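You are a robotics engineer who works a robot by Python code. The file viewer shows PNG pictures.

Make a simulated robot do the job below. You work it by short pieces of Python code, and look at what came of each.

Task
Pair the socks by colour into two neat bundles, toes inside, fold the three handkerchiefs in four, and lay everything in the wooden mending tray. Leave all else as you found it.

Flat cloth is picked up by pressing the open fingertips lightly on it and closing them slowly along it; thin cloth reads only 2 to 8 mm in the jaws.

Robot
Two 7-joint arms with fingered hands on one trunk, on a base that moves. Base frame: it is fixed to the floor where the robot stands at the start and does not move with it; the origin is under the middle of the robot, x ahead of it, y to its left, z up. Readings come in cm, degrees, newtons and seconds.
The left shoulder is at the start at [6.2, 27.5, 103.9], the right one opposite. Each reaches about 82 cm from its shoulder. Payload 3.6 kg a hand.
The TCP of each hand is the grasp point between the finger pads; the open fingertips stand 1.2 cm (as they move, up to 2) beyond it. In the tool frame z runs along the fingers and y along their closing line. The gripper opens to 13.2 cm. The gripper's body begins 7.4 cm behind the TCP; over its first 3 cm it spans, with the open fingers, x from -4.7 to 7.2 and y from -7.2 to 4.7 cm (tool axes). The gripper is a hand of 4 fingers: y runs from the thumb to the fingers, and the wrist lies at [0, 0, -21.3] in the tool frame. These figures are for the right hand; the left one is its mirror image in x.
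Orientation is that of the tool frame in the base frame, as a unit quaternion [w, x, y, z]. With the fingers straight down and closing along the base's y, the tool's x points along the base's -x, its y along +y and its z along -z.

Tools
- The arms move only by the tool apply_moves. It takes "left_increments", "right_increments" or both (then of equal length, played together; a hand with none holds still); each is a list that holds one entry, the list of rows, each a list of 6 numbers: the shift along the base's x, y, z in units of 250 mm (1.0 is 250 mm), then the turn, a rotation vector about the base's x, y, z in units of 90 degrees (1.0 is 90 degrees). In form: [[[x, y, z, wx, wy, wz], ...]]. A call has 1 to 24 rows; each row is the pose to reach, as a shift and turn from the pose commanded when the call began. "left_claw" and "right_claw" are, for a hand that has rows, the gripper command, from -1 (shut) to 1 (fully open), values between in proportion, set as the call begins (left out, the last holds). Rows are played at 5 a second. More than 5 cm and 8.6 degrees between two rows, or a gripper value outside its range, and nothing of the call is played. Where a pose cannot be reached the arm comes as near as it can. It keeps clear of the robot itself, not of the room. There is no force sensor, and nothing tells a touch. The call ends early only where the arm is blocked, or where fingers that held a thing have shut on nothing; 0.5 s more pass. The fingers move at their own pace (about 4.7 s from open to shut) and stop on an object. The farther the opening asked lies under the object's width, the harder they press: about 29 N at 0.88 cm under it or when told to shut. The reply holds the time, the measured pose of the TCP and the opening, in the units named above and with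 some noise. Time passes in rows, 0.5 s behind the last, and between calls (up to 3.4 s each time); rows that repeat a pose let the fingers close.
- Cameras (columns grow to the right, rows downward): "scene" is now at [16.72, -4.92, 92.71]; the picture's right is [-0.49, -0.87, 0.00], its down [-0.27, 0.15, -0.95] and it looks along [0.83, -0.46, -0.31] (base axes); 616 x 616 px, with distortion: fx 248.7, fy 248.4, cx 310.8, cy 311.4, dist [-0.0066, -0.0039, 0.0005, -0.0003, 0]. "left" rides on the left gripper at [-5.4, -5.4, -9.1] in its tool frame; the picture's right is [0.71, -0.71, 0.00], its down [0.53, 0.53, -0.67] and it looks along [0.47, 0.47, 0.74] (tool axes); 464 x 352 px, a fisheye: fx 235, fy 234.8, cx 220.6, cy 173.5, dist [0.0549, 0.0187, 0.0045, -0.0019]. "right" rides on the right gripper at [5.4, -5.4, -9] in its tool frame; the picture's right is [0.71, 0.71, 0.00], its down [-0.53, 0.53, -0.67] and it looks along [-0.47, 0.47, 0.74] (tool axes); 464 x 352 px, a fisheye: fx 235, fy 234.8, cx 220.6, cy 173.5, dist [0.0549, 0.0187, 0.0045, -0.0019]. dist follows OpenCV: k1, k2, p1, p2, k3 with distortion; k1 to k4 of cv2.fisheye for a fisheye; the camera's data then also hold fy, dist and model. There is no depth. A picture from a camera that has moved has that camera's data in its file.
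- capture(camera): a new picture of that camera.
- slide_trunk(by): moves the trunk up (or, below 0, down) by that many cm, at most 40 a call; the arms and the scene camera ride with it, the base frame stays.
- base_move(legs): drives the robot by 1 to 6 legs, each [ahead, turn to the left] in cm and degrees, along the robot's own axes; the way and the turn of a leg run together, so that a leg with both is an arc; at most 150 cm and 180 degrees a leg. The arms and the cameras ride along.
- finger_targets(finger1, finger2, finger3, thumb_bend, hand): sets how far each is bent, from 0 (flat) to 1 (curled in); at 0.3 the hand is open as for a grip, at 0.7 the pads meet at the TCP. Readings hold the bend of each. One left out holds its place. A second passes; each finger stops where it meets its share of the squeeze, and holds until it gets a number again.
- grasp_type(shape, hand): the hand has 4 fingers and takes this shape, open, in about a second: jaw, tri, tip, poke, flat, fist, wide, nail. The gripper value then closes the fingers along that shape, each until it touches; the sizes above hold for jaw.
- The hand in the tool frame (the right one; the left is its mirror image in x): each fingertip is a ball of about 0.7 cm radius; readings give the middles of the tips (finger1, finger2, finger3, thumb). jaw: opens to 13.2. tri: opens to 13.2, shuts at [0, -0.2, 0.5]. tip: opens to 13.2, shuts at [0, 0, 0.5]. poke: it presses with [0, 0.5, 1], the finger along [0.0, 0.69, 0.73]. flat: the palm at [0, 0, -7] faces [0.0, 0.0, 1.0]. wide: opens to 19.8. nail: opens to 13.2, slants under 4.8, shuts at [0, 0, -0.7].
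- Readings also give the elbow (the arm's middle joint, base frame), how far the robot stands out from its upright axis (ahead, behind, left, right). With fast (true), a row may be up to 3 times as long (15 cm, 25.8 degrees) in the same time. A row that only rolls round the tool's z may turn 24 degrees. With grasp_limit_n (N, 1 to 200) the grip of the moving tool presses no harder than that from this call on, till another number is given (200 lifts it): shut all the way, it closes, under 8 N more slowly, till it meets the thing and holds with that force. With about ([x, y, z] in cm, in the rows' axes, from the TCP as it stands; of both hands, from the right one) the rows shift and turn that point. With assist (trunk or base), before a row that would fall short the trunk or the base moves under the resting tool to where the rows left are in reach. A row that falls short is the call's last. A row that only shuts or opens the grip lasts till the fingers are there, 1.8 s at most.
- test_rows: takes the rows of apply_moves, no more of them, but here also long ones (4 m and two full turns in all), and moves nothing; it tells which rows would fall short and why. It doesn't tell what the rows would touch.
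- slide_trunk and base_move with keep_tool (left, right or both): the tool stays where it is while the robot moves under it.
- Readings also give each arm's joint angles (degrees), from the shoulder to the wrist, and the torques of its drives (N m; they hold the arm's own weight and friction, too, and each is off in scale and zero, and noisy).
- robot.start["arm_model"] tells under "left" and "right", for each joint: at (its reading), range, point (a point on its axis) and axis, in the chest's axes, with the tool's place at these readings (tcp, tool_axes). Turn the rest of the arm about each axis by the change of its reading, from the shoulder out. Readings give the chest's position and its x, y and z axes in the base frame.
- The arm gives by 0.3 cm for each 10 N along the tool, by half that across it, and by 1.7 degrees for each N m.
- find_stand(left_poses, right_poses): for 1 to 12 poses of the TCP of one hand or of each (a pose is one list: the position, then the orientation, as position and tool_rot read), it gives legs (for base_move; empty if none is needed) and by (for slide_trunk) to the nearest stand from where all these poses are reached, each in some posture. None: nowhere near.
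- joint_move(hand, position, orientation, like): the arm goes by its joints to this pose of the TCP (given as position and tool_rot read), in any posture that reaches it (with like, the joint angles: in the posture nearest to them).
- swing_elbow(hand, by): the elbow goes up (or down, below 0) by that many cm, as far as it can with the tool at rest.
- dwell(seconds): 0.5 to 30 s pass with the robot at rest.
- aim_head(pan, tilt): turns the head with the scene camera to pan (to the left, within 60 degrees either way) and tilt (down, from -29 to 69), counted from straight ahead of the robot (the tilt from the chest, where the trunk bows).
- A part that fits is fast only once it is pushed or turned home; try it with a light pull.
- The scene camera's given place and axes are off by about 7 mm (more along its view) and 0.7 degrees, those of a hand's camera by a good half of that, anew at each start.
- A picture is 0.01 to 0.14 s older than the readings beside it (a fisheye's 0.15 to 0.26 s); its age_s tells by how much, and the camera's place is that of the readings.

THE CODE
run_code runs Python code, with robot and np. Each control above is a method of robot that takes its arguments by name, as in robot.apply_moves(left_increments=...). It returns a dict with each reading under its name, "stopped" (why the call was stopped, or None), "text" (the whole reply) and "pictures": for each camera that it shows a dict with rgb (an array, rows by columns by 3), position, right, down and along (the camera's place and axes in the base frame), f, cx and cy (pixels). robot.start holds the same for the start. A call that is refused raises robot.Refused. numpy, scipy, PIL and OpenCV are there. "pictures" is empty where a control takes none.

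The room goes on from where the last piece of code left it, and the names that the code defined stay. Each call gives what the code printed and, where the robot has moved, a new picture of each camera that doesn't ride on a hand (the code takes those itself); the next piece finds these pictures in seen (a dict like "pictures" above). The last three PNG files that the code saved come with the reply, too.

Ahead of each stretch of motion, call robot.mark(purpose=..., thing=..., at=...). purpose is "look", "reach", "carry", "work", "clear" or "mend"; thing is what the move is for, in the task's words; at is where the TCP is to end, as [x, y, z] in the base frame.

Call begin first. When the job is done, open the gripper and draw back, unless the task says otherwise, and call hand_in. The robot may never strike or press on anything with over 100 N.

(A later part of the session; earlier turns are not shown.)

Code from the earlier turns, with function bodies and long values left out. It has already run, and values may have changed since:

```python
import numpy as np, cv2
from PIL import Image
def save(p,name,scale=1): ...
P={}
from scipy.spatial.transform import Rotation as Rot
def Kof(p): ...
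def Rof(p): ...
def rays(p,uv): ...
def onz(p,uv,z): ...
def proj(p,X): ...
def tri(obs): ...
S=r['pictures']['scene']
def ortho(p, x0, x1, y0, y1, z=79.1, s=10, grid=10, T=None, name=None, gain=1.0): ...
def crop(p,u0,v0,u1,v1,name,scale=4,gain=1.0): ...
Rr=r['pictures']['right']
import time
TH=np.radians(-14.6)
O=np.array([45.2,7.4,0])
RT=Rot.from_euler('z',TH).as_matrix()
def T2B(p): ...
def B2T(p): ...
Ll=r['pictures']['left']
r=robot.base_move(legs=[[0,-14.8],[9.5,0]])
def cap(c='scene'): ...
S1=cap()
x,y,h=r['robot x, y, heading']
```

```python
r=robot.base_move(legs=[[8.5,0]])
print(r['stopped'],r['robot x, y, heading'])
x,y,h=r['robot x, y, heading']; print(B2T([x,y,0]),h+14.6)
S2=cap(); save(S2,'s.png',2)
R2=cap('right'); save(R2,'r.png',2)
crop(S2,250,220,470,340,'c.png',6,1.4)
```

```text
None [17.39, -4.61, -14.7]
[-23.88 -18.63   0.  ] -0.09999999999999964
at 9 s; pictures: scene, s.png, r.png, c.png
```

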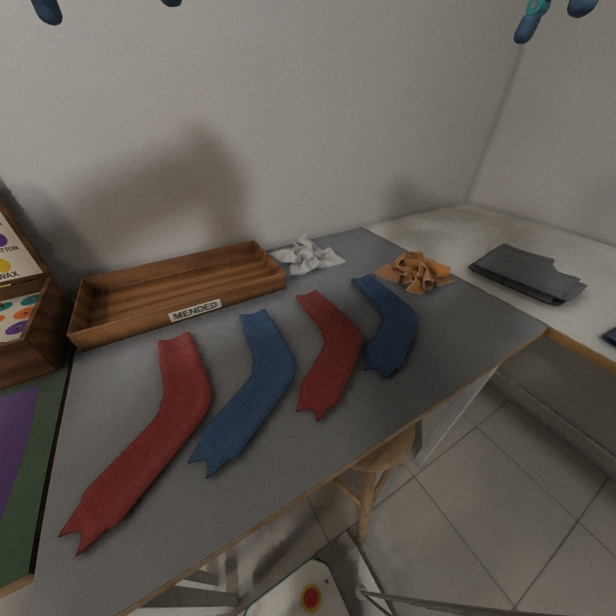

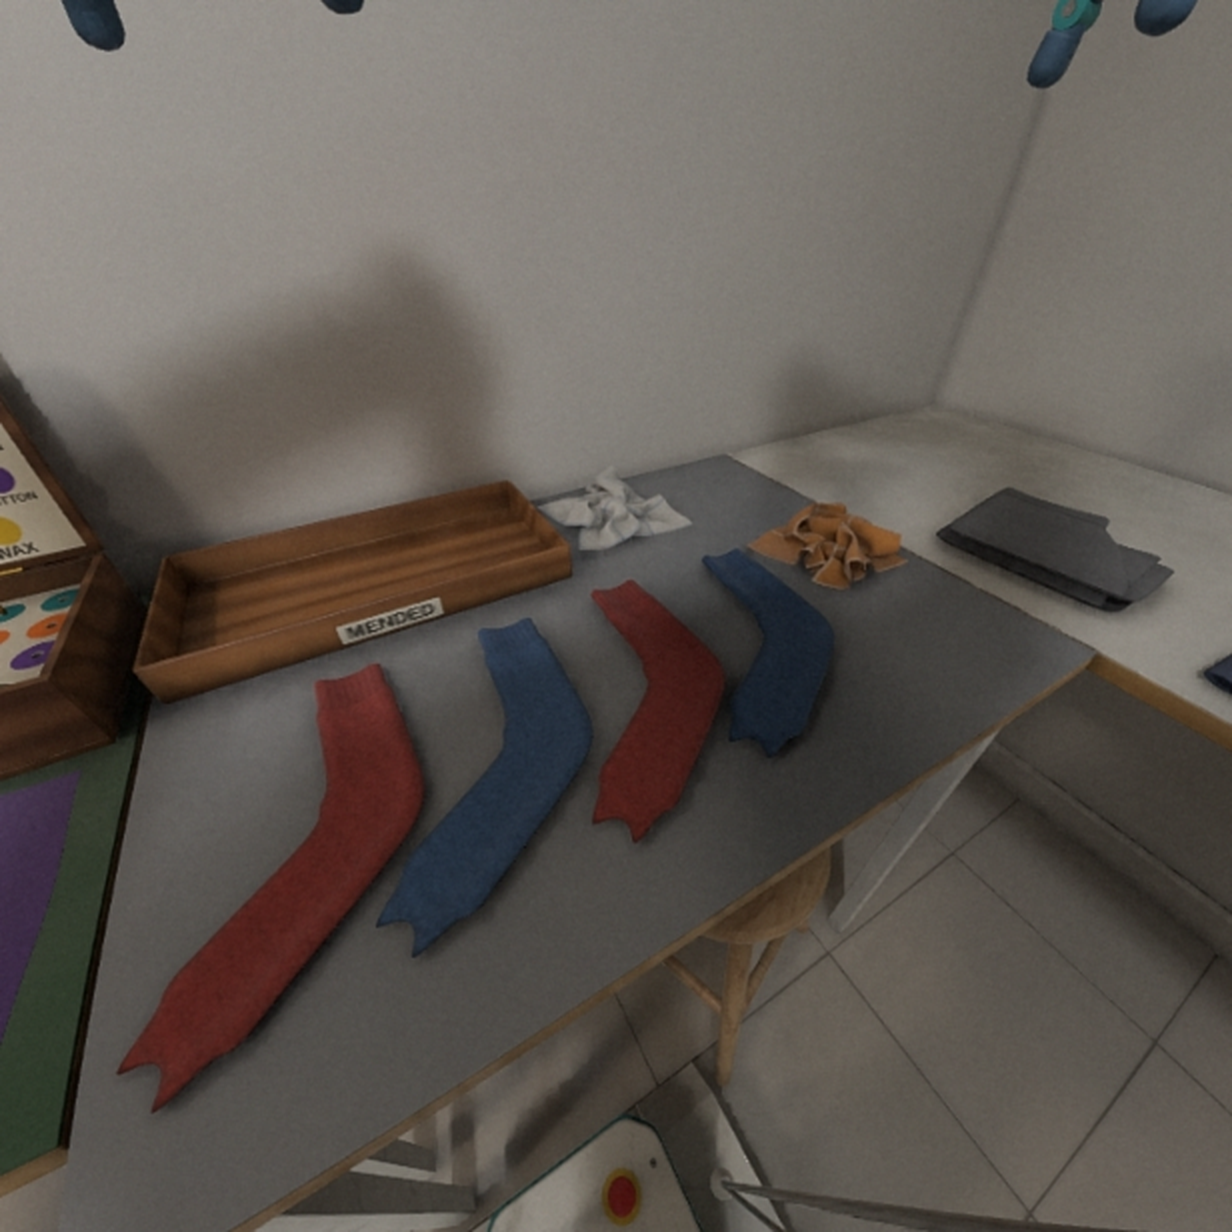

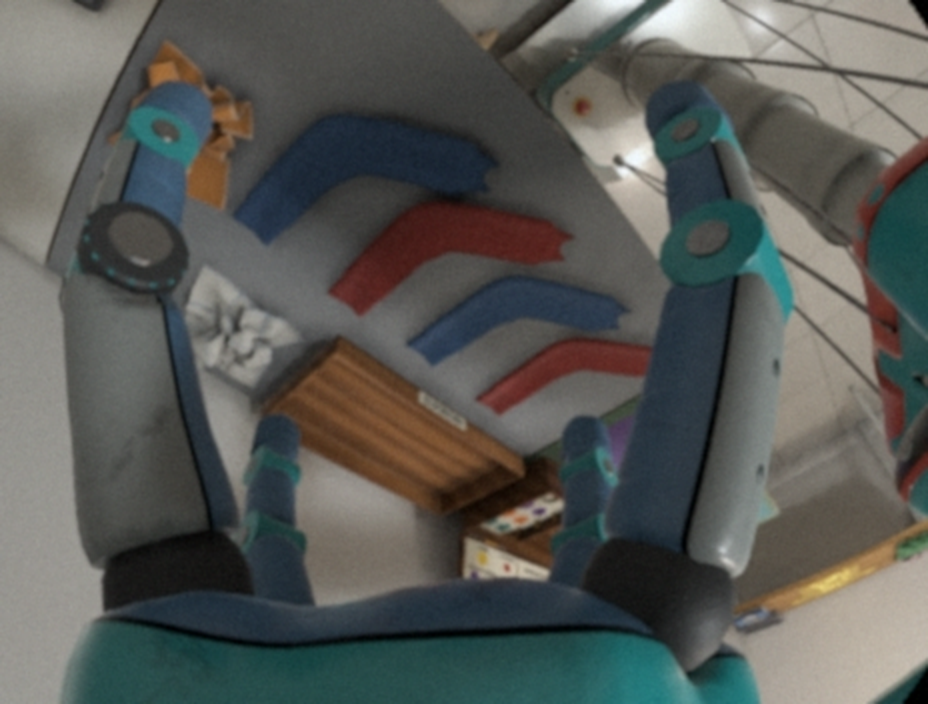

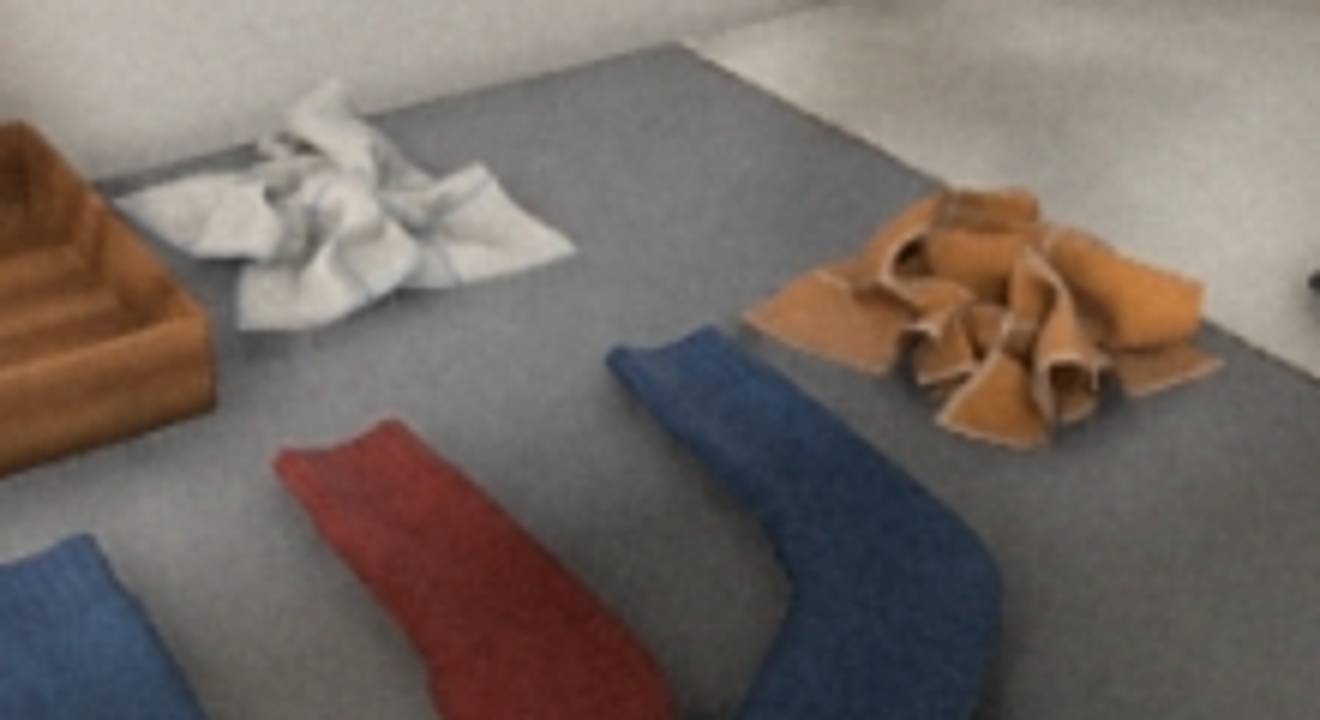

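```python
robot.mark(purpose='look',thing='third handkerchief',at=list(r['right_position']))
r=robot.aim_head(pan=-60,tilt=35)
S3=cap(); save(S3,'s.png',2)
```

```text
at 10 s; pictures: scene, s.png
```

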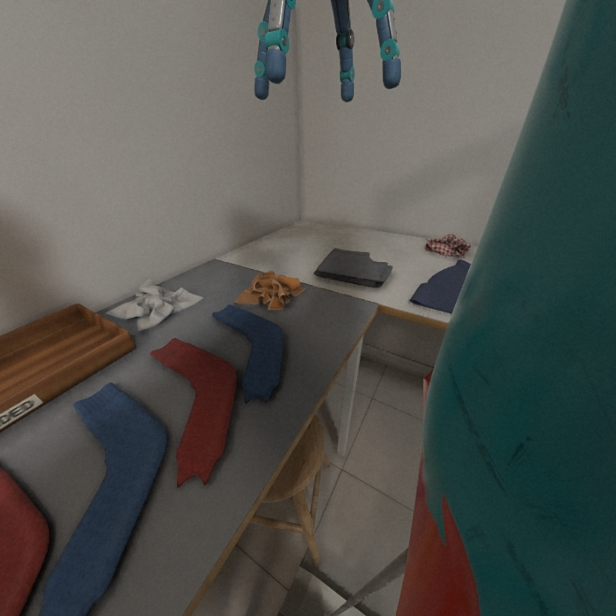

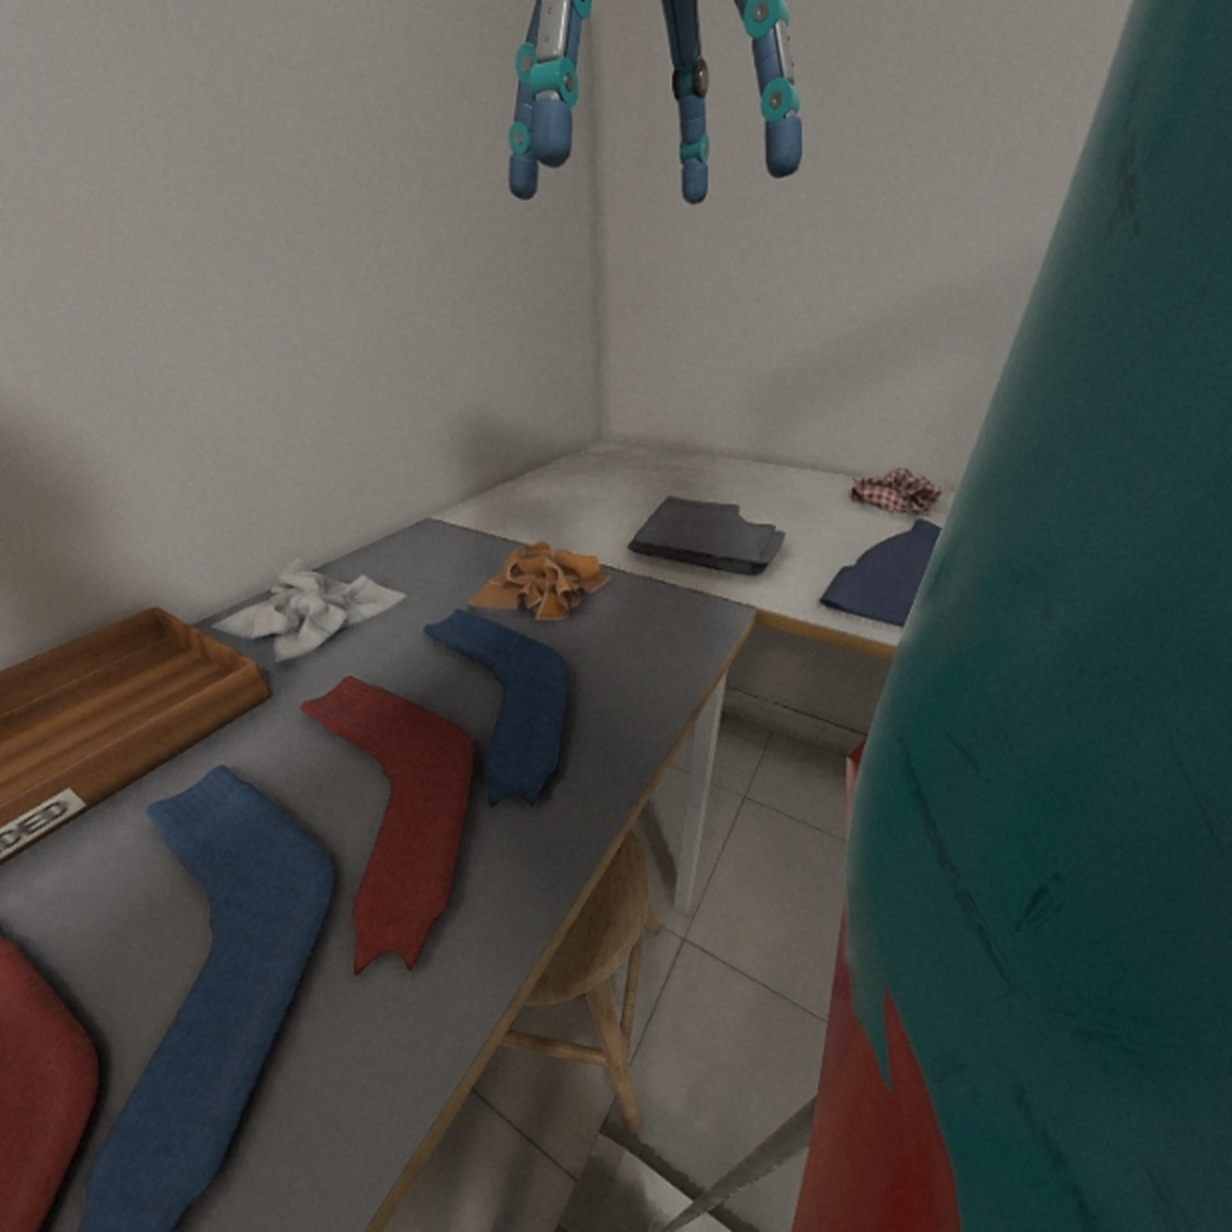

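```python
ortho(S3,-50,75,-180,-30,s=8,T=T2B,name='o.png',gain=1.5)
crop(S3,400,215,490,275,'c.png',12,1.6)
print(B2T(onz(S3,[(426,250),(448,256),(469,256),(300,221),(474,243)],79.1)))
crop(S3,220,255,320,320,'c2.png',12,1.6)
```

```text
[[  -4.45 -130.95   79.1 ]
 [ -12.65 -128.71   79.1 ]
 [ -19.54 -132.74   79.1 ]
 [  60.48 -141.4    79.1 ]
 [ -20.83 -149.77   79.1 ]]
at 10 s; pictures: o.png, c.png, c2.png
```

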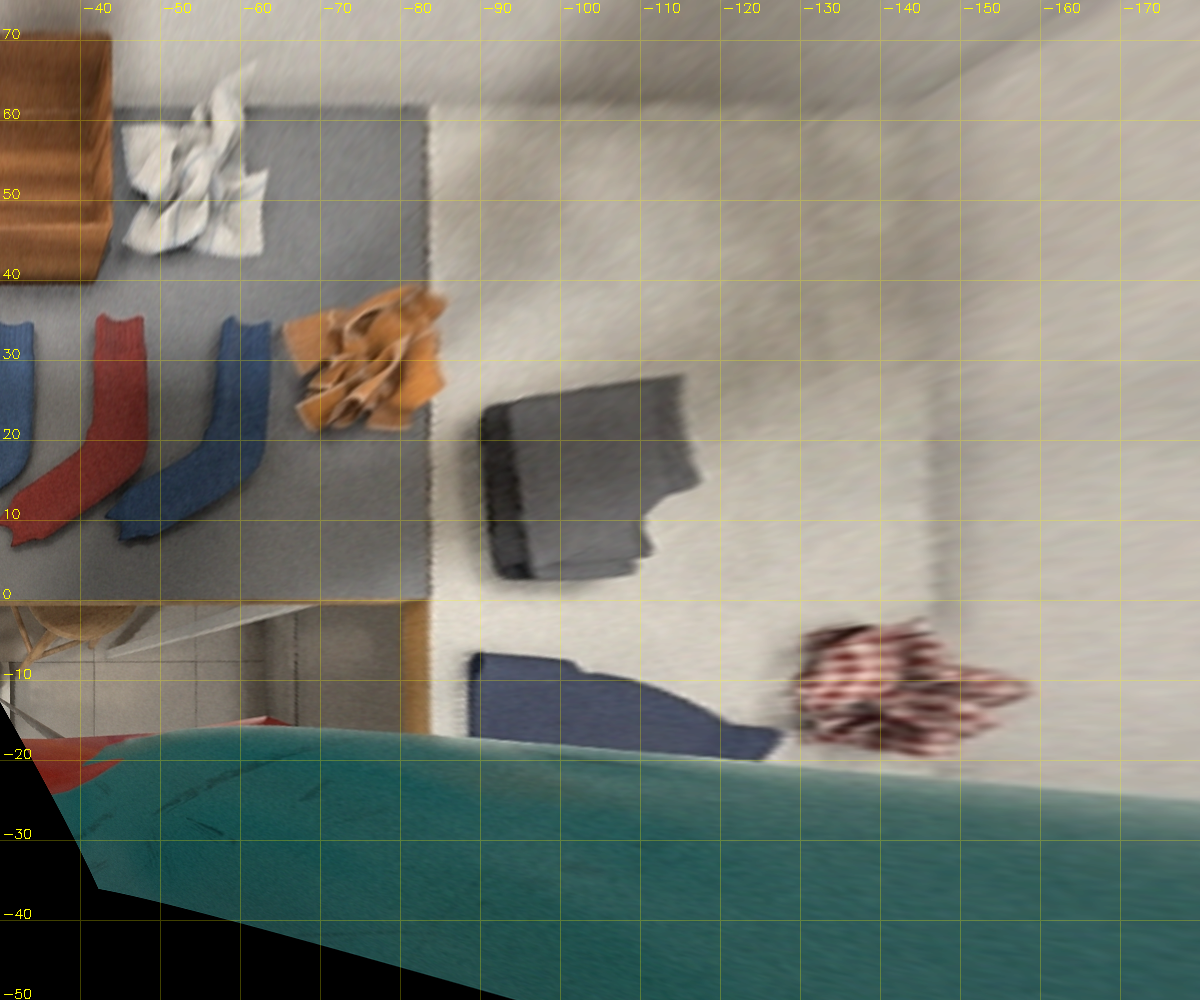

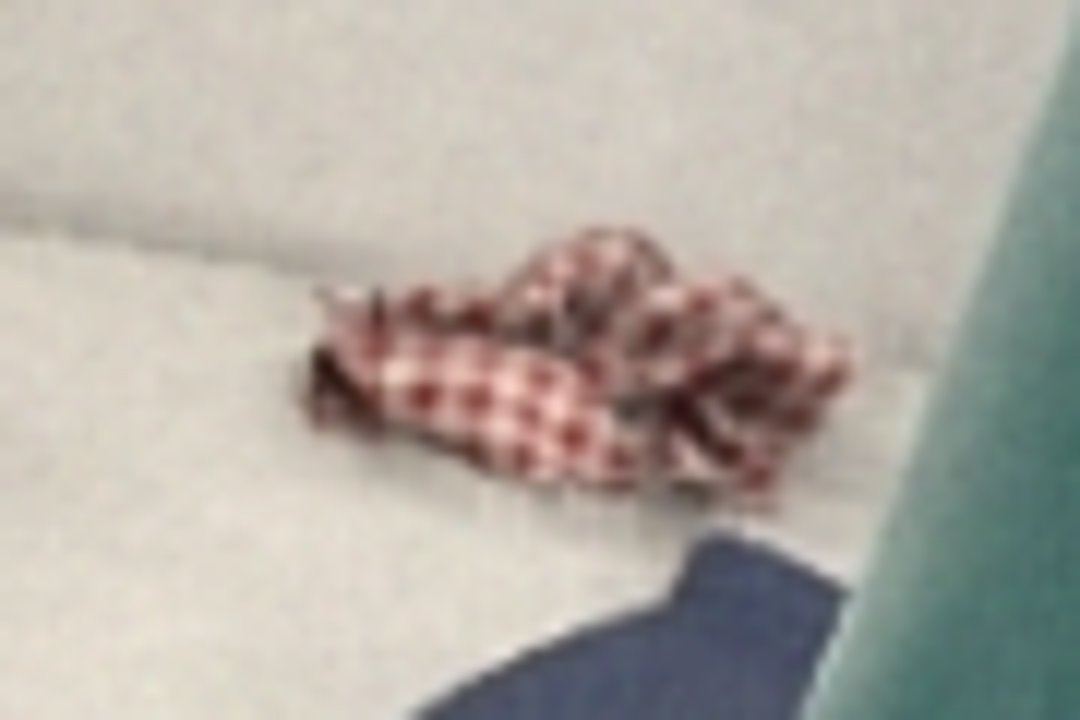

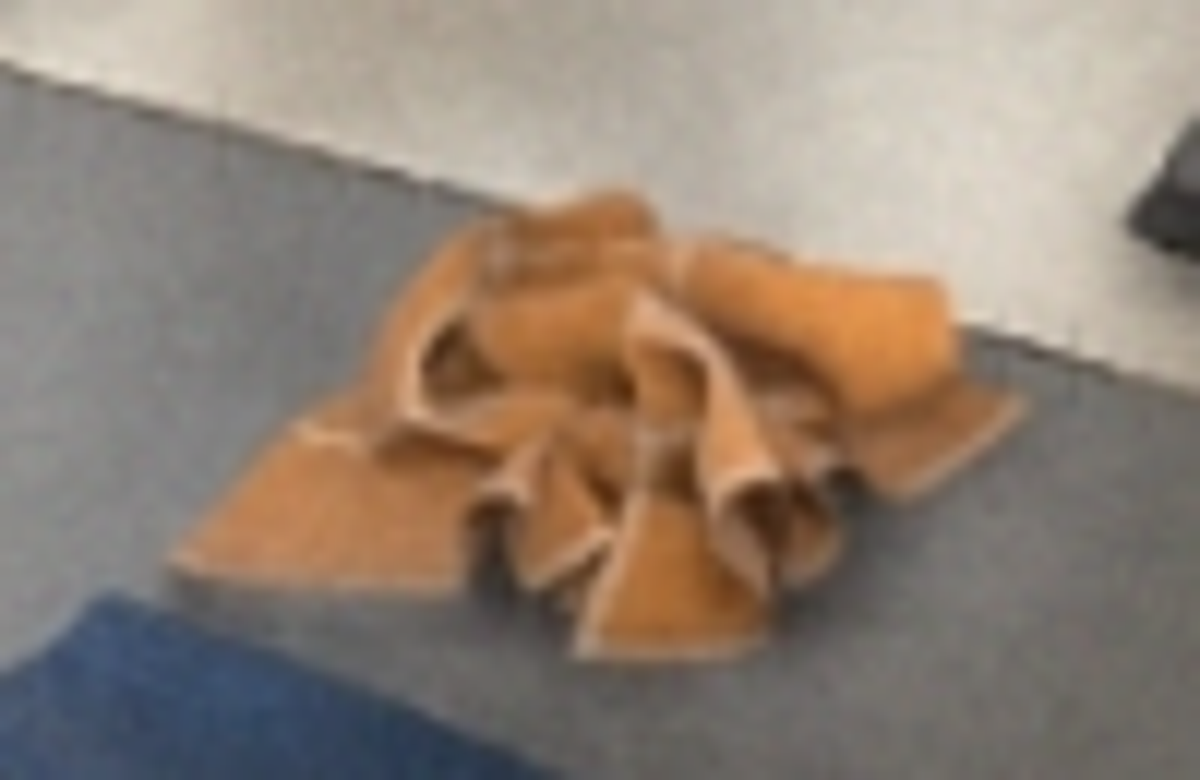

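```python
robot.mark(purpose='reach',thing='red sock',at=list(T2B([30,-46,85])))
r=robot.aim_head(pan=-15,tilt=52)
r=robot.grasp_type(shape='tip',hand='left')
r=robot.grasp_type(shape='tip',hand='right')
print(r['text'])
S4=cap(); save(S4,'s.png',2)
ortho(S4,-5,65,-90,10,s=12,T=T2B,name='o.png',gain=1.5,grid=5)
save(cap('left'),'l.png',2)
```

```text
t: 13.4
left_position: [57.32, -16.72, 120.08]
left_tool_rot: [-0.002, 0.132, 0.991, 0.002]
left_width: 13.16
left_shape: tip
left_bend: [0.05, 0.3, 0.06, 0.3]
left_fingertips: [[-9.61, -0.03, -0.97], [0.0, 7.34, 0.48], [9.6, -0.06, -0.92], [-0.07, -7.27, 0.54]]
left_joint angles: [103.9, 24.0, -68.9, 81.5, -75.7, 97.2, -9.7]
left_joint torques: [12.71, 4.71, 5.94, -0.2, -0.07, -0.2, -0.02]
left_elbow: [57.19, 11.89, 137.29]
right_position: [35.59, -49.26, 120.36]
right_tool_rot: [0.002, 0.13, 0.992, -0.001]
right_width: 13.2
right_shape: tip
right_bend: [0.08, 0.3, 0.08, 0.23]
right_fingertips: [[9.49, 0.0, -0.74], [-0.02, 7.2, 0.53], [-9.45, 0.0, -0.74], [-0.03, -7.33, 0.46]]
right_joint angles: [7.8, 133.9, 1.0, 126.5, -48.5, 72.4, 119.7]
right_joint torques: [3.35, 6.58, 3.47, -2.57, 0.02, 0.01, 0.02]
right_elbow: [7.7, -54.2, 148.6]
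trunk travel left (down, up): [-54.2, 13.3]
robot x, y, heading: [17.38, -4.61, -14.7]
stands out: [52.0, 26.0, 35.0, 58.0]
chest position: [17.6, -4.41, 126.54]
chest axes: [[0.9663, -0.2575, -0.0055], [0.2575, 0.9663, 0.0001], [0.0053, -0.0015, 1.0]]
head pan, tilt: [-15.0, 52.0]
at 13 s; pictures: scene, s.png, o.png, l.png
```

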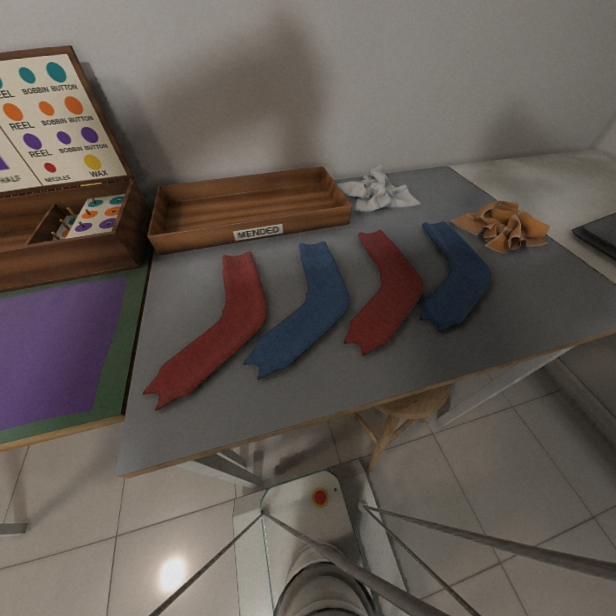

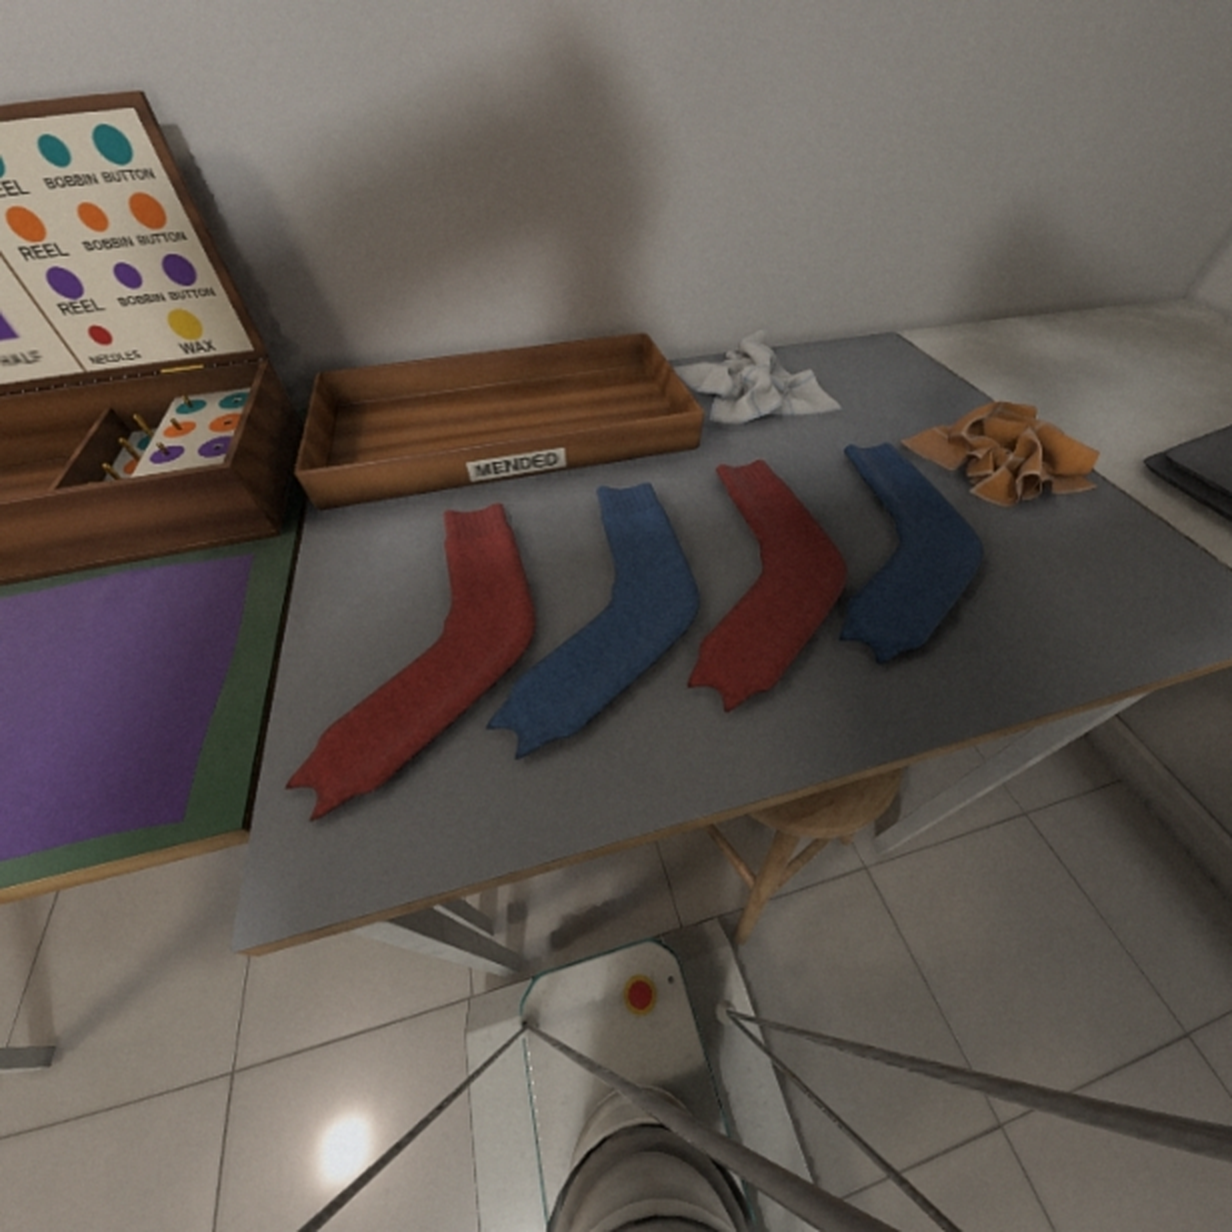

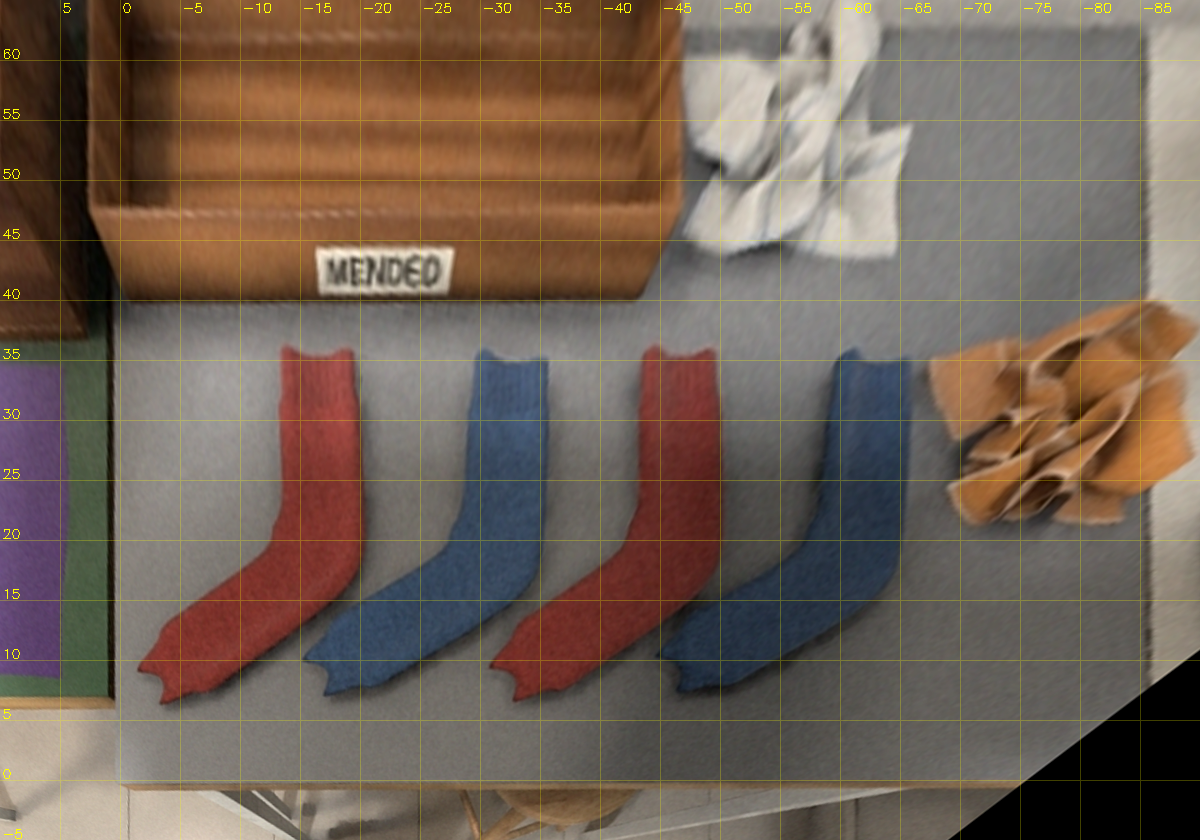

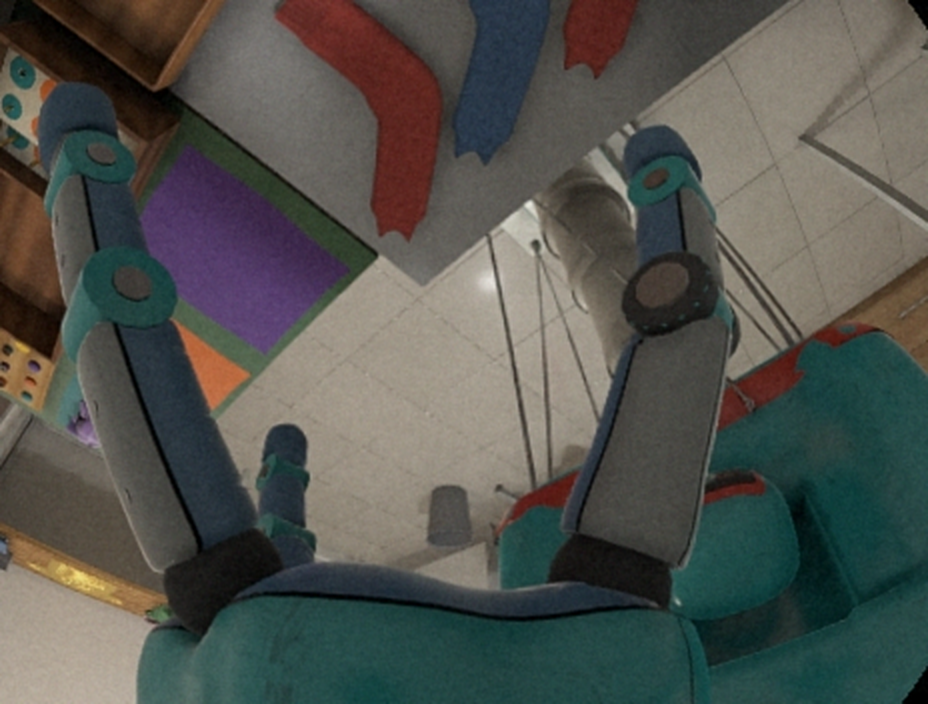

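```python
from scipy.optimize import least_squares
from scipy.spatial.transform import Slerp
AM=robot.start['arm_model']
ST=dict(r)   # latest readings
def upd(r):
    for k,v in r.items():
        if k not in('pictures',): ST[k]=v
    return r
def q2R(q): return Rot.from_quat([q[1],q[2],q[3],q[0]]).as_matrix()
def R2q(R):
    q=Rot.from_matrix(R).as_quat(); return [float(q[3]),float(q[0]),float(q[1]),float(q[2])]
R0=np.diag([-1.,1,-1])
def Rz(a): return Rot.from_euler('z',a,degrees=True).as_matrix()
def ori(yaw,tilt=0,tdir=0):
    # table frame; fingers point down, leaning by tilt toward azimuth tdir
    ax=np.array([np.sin(np.radians(tdir)),-np.cos(np.radians(tdir)),0])
    return Rot.from_rotvec(ax*np.radians(tilt)).as_matrix()@Rz(yaw)@R0
def meas(h): return B2T(ST[h+'_position']), RT.T@q2R(ST[h+'_tool_rot'])
def yawof(R): 
    return np.degrees(np.arctan2(-R[0,1],R[1,1]))
def chest():
    C=np.array(ST['chest axes']).T; return B2T(ST['chest position']), RT.T@C
def fk(h,q,ch=None):
    m=AM[h]; R=np.eye(3); t=np.zeros(3); pts=[]
    for i in range(7):
        a=np.array(m['axis'][i]); p=np.array(m['point'][i])
        pts.append(R@p+t)
        Ri=Rot.from_rotvec(a/np.linalg.norm(a)*np.radians(q[i]-m['at'][i])).as_matrix()
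        t=R@(p-Ri@p)+t; R=R@Ri
    p=R@np.array(m['tcp'])+t; Rt=R@np.array(m['tool_axes']).T
    c,C=ch if ch is not None else chest()
    return C@p+c, C@Rt, np.array(pts)@C.T+c
for h in('left','right'):
    p,R,pts=fk(h,ST[h+'_joint angles']); print(h,p,meas(h)[0],yawof(R),yawof(meas(h)[1]),pts[3],B2T(ST[h+'_elbow']),pts[1])
def ik(h,p,R,q0=None,ch=None,w=0.002):
    q0=np.array(ST[h+'_joint angles'] if q0 is None else q0,float)
    rg=np.array(AM[h]['range'])
    def f(q):
        pp,RR,_=fk(h,q,ch)
        return np.r_[pp-p,Rot.from_matrix(RR@R.T).as_rotvec()*30,(q-q0)*w]
    s=least_squares(f,np.clip(q0,rg[:,0]+2.1,rg[:,1]-2.1),bounds=(rg[:,0]+2,rg[:,1]-2),max_nfev=60)
    e=f(s.x); return s.x,float(np.linalg.norm(e[:3])),float(np.degrees(np.linalg.norm(e[3:6])/30))
CMD={}
def sync(h=None):
    for k in ([h] if h else ['left','right']): CMD[k]=meas(k)
sync()
def rows_of(h,poses):
    p0,R0_=CMD[h]; out=[]
    for p,R in poses:
        out.append([float(v) for v in np.r_[RT@(np.array(p)-p0)/25, RT@Rot.from_matrix(R@R0_.T).as_rotvec()/(np.pi/2)]])
    return out
def test(L=None,R=None):
    kw={}
    if L is not None: kw['left_increments']=[rows_of('left',L)]
    if R is not None: kw['right_increments']=[rows_of('right',R)]
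    t=robot.test_rows(**kw); return t['text']
print(test(R=[((31,-46,80.3),ori(0))]))
print(test(L=[((10.5,-35,80.3),ori(40))]))
print(test(L=[((10.5,-49,80.3),ori(40))]))
print(test(R=[((31,-16,80.3),ori(0))]))
print(test(R=[((31,-61,80.3),ori(0))]))
```

```text
left [ 17.74 -20.24 120.3 ] [ 17.81 -20.29 120.08] -0.5327911317701992 -0.5745807440058318 [ 10.46   7.38 137.35] [ 10.47   7.37 137.29] [-19.71   9.12 129.04]
right [  4.89 -57.26 120.54] [  4.98 -57.25 120.36] -0.322616491609795 -0.3321251160595793 [-20.76 -69.03 148.6 ] [-20.76 -69.06 148.6 ] [-21.71 -46.65 126.68]
right hand would fall short: row 1 (row 1: joint 1, 2 at its end (1 is at the shoulder); short by 27.8 cm and 0.0 degrees; another posture of the arm reaches the last pose; with assist the robot looks for a place from which the rows are in reach)
right fingertips at the last pose, as now bent (base frame): [[54.4, -42.5, 81.2], [65.3, -37.9, 79.9], [72.6, -47.3, 81.2], [61.7, -52.0, 79.9]]
left hand would fall short: row 1 (row 1: the arm would meet the robot's body; short by 11.4 cm and 11.0 degrees; the last pose is in reach with the trunk moved by -45.0 cm; with assist the robot looks for a place from which the rows are in reach)
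left fingertips at the last pose, as now bent (base frame): [[55.1, -25.0, 81.4], [43.3, -22.5, 79.9], [37.8, -33.2, 81.3], [49.6, -35.7, 79.9]]
left hand would fall short: row 1 (row 1: the arm would meet the robot's body; short by 29.0 cm and 23.0 degrees; no clear posture reaches the last pose from here; with assist the robot looks for a place from which the rows are in reach)
left fingertips at the last pose, as now bent (base frame): [[51.6, -38.5, 81.4], [39.8, -36.0, 79.9], [34.3, -46.7, 81.3], [46.1, -49.2, 79.9]]
right hand would fall short: row 1 (row 1: joint 1, 2 at its end (1 is at the shoulder); short by 43.9 cm and 0.0 degrees; the last pose is in reach with the trunk moved by -50.0 cm; with assist the robot looks for a place from which the rows are in reach)
right fingertips at the last pose, as now bent (base frame): [[62.0, -13.5, 81.2], [72.9, -8.9, 79.9], [80.2, -18.2, 81.2], [69.3, -22.9, 79.9]]
right hand would fall short: row 1 (row 1: joint 1, 2 at its end (1 is at the shoulder); short by 24.4 cm and 0.0 degrees; another posture of the arm reaches the last pose; with assist the robot looks for a place from which the rows are in reach)
right fingertips at the last pose, as now bent (base frame): [[50.6, -57.1, 81.2], [61.6, -52.5, 79.9], [68.8, -61.8, 81.2], [57.9, -66.5, 79.9]]
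at 13 s; pictures: scene
```

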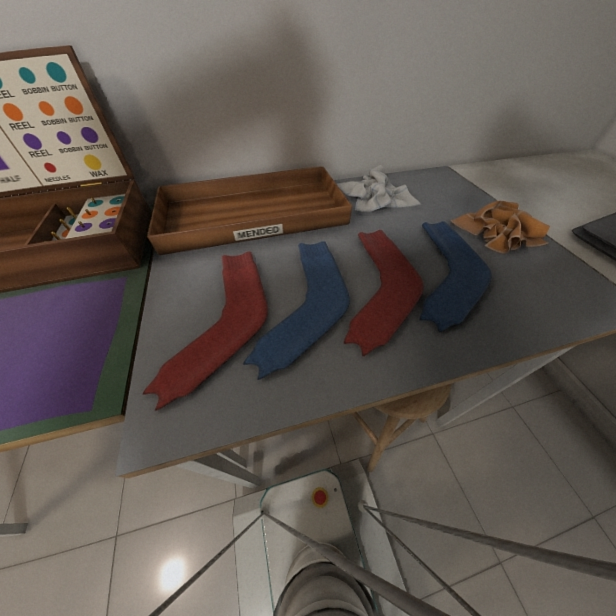

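```python
def pose7(p,R): return [float(v) for v in T2B(p)]+R2q(RT@R)
import re
t0=time.time()
for h,ys in (('left',(-3,-13,-23,-33,-43)),('right',(-3,-13,-23,-33,-48,-63))):
    for x in (8,20,32):
        for y in ys:
            tx=test(**{h[0].upper():[((x,y,80.3),ori(0))]}).split('\n')[0]
            tx=tx.replace('; with assist the robot looks for a place from which the rows are in reach','').replace('hand would fall short: row 1 (row 1:','')
            print(x,y,tx)
print(time.time()-t0)
```

```text
8 -3 every row is in reach
8 -13 every row is in reach
8 -23 every row is in reach
8 -33 left  the arm would meet the robot's body; short by 7.6 cm and 0.0 degrees; the last pose is in reach with the trunk moved by -20.0 cm)
8 -43 left  the arm would meet the robot's body; short by 22.0 cm and 0.0 degrees; no clear posture reaches the last pose from here)
20 -3 every row is in reach
20 -13 every row is in reach
20 -23 every row is in reach
20 -33 left  the arm would meet the robot's body; short by 12.1 cm and 0.0 degrees; the last pose is in reach with the trunk moved by -45.0 cm)
20 -43 left  the arm would meet the robot's body; short by 24.1 cm and 0.0 degrees; no clear posture reaches the last pose from here)
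32 -3 every row is in reach
32 -13 left  the arm is stretched; short by 3.0 cm and 0.0 degrees; the last pose is in reach with the trunk moved by -5.0 cm)
32 -23 left  the arm would meet the robot's body; short by 10.7 cm and 0.0 degrees; the last pose is in reach with the trunk moved by -25.0 cm)
32 -33 left  the arm would meet the robot's body; short by 20.4 cm and 0.0 degrees; no clear posture reaches the last pose from here)
32 -43 left  the arm would meet the robot's body; short by 29.4 cm and 0.0 degrees; no clear posture reaches the last pose from here)
8 -3 right  joint 1, 2 at its end (1 is at the shoulder); short by 47.0 cm and 0.0 degrees; the last pose is in reach with the trunk moved by -50.0 cm)
8 -13 right  joint 1, 2 at its end (1 is at the shoulder); short by 38.9 cm and 0.0 degrees; another posture of the arm reaches the last pose)
8 -23 right  joint 1, 2 at its end (1 is at the shoulder); short by 31.4 cm and 0.0 degrees; another posture of the arm reaches the last pose)
8 -33 right  joint 1, 2 at its end (1 is at the shoulder); short by 24.6 cm and 0.0 degrees; another posture of the arm reaches the last pose)
8 -48 right  joint 1, 2 at its end (1 is at the shoulder); short by 16.6 cm and 0.0 degrees; another posture of the arm reaches the last pose)
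8 -63 right  joint 1, 2 at its end (1 is at the shoulder); short by 12.4 cm and 0.0 degrees; another posture of the arm reaches the last pose)
20 -3 right  joint 1, 2 at its end (1 is at the shoulder); short by 49.5 cm and 0.0 degrees; no clear posture reaches the last pose from here)
20 -13 right  joint 1, 2 at its end (1 is at the shoulder); short by 41.7 cm and 0.0 degrees; another posture of the arm reaches the last pose)
20 -23 right  joint 1, 2 at its end (1 is at the shoulder); short by 34.6 cm and 0.0 degrees; another posture of the arm reaches the last pose)
20 -33 right  joint 1, 2 at its end (1 is at the shoulder); short by 28.3 cm and 0.0 degrees; another posture of the arm reaches the last pose)
20 -48 right  joint 1, 2 at its end (1 is at the shoulder); short by 21.1 cm and 0.0 degrees; another posture of the arm reaches the last pose)
20 -63 right  joint 1, 2 at its end (1 is at the shoulder); short by 17.6 cm and 0.0 degrees; another posture of the arm reaches the last pose)
32 -3 right  joint 1, 2 at its end (1 is at the shoulder); short by 53.7 cm and 0.0 degrees; no clear posture reaches the last pose from here)
32 -13 right  joint 1, 2 at its end (1 is at the shoulder); short by 46.4 cm and 0.0 degrees; the last pose is in reach with the trunk moved by -50.0 cm)
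32 -23 right  joint 1, 2 at its end (1 is at the shoulder); short by 39.7 cm and 0.0 degrees; the last pose is in reach with the trunk moved by -10.0 cm)
32 -33 right  joint 1, 2 at its end (1 is at the shoulder); short by 34.1 cm and 0.0 degrees; another posture of the arm reaches the last pose)
32 -48 right  joint 1, 2 at its end (1 is at the shoulder); short by 27.8 cm and 0.0 degrees; another posture of the arm reaches the last pose)
32 -63 right  joint 1, 2 at its end (1 is at the shoulder); short by 24.9 cm and 0.0 degrees; the last pose is in reach with the trunk moved by -15.0 cm)
5.1743128299713135
at 13 s; pictures: scene
```

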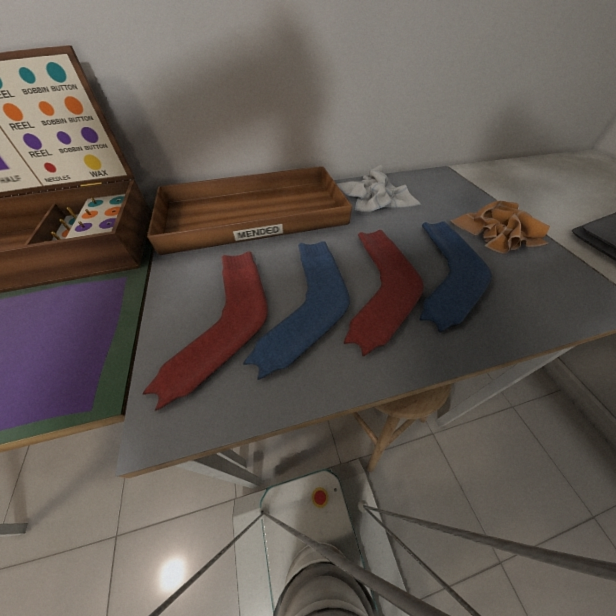

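```python
def chest_at(head,dz=0,xy=None):
    c,C=chest(); x,y,h=ST['robot x, y, heading']; b=B2T([x,y,0]); dR=Rz(head-(h+14.6))
    b2=b if xy is None else np.r_[xy,0]
    return dR@(c-b)+b2+[0,0,dz], dR@C
ch=chest_at(30)
rng=np.random.default_rng(0)
for tgt,yaw in (((30.7,-46.3,88),90),):
    seen_=[]
    for k in range(25):
        rg=np.array(AM['right']['range']); q0=rng.uniform(rg[:,0],rg[:,1])
        q,e,a=ik('right',np.array(tgt),ori(yaw),q0,ch)
        if e<.2 and a<1:
            print(np.round(q),fk('right',q,ch)[2][3])
print(fk('right',q,ch)[2][1])
```

```text
[  91.   80. -145.  101.  -78.   27.   53.] [ 20.05 -55.52 134.58]
[   3.   70.  -17.  101. -113.   81.   47.] [  9.47 -65.1  115.12]
[   0.   59.   -5.  101. -122.   91.   41.] [  7.43 -63.5  110.16]
[ 91.  15. 145. 101.  98.  53. -72.] [ 20.83 -25.59 126.96]
[   7.   76.  -27.  101.   72.  -73. -130.] [ 10.9  -65.37 118.34]
[ 89.  11. 141. 102. 102.  58. -71.] [ 20.04 -24.48 125.07]
[ 46.  90. -83. 103. -95.  50.  55.] [ 15.66 -62.65 127.86]
[   3.   70.  -18.  101. -112.   80.   47.] [  9.65 -65.17 115.53]
[ 91.  15. 145. 101.  98.  53. -72.] [ 20.83 -25.59 126.96]
[   1.   62.   -8.  101.   61.  -88. -137.] [  8.07 -64.16 111.73]
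[  91.   80. -145.  101.  -78.   27.   53.] [ 20.05 -55.52 134.58]
[ 39.  -6.  74. 102. 143. 108. -40.] [  8.19 -29.44 102.41]
[ 91.  15. 145. 101.  98.  53. -72.] [ 20.83 -25.59 126.96]
[ 83.   5. 132. 102. -73. -67. 112.] [ 18.33 -23.02 121.23]
[   0.   59.   -5.  101.   58.  -91. -138.] [  7.49 -63.55 110.3 ]
[ 88.  10. 139. 102. -77. -60. 110.] [ 19.73 -24.15 124.35]
[  86.   83. -137.  102.  -82.   32.   54.] [ 19.3  -57.13 133.6 ]
[ -6.72 -40.43 128.45]
at 13 s; pictures: none, as the robot has not moved
```

```python
robot.mark(purpose='reach',thing='red sock (cuff)',at=list(T2B([30.7,-46.3,81])))
r=upd(robot.base_move(legs=[[0,30]])); print(r['stopped'],r['robot x, y, heading'])
r=upd(robot.aim_head(pan=-45,tilt=50))
S5=cap()
if r['stopped'] is None:
    p=pose7((30.7,-46.3,93),ori(90))
    r=upd(robot.joint_move(hand='right',position=p[:3],orientation=p[3:],like=[3,65,-12,100,-115,85,45]))
print(r['text']); sync()
x,y,h=r['robot x, y, heading']; print(B2T([x,y,0]),h+14.6, meas('right'))
S6=cap(); save(S6,'s.png',2)
ortho(S5,-5,65,-90,10,s=12,T=T2B,name='o.png',gain=1.5,grid=5)
R6=cap('right'); save(R6,'r.png',2)
```

```text
None [17.66, -6.43, 15.0]
t: 20.5
left_position: [58.42, 2.76, 120.06]
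left_tool_rot: [-0.002, -0.127, 0.992, 0.002]
left_width: 13.16
left_shape: tip
left_bend: [0.05, 0.3, 0.06, 0.3]
left_fingertips: [[-9.61, -0.03, -0.97], [0.0, 7.34, 0.48], [9.6, -0.06, -0.92], [-0.07, -7.27, 0.54]]
left_joint angles: [104.0, 24.1, -69.2, 81.7, -75.5, 97.0, -9.7]
left_joint torques: [12.94, 5.12, 5.69, -0.43, -0.09, -0.19, 0.03]
left_elbow: [44.11, 27.51, 137.4]
right_position: [63.26, -45.18, 93.05]
right_tool_rot: [0.001, -0.61, 0.792, 0.001]
right_width: 13.16
right_shape: tip
right_bend: [0.06, 0.3, 0.06, 0.3]
right_fingertips: [[9.61, 0.03, -0.99], [-0.02, 7.2, 0.53], [-9.61, 0.05, -0.99], [-0.03, -7.33, 0.46]]
right_joint angles: [3.4, 69.9, -10.3, 108.3, -111.2, 89.6, 51.3]
right_joint torques: [4.74, 9.88, 5.08, 1.53, 0.02, 0.0, 0.04]
right_elbow: [38.4, -60.2, 115.72]
trunk travel left (down, up): [-54.2, 13.3]
robot x, y, heading: [17.66, -6.43, 15.0]
stands out: [52.0, 26.0, 35.0, 65.0]
chest position: [17.88, -6.36, 126.56]
chest axes: [[0.9665, 0.2565, -0.0054], [-0.2565, 0.9665, 0.0], [0.0053, 0.0014, 1.0]]
head pan, tilt: [-44.9, 50.1]
[-23.16 -20.33   0.  ] 29.6 (array([ 30.73, -46.33,  93.05]), array([[-0., -1., -0.],
       [-1.,  0.,  0.],
       [-0.,  0., -1.]]))
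at 20 s; pictures: scene, s.png, o.png, r.png
```

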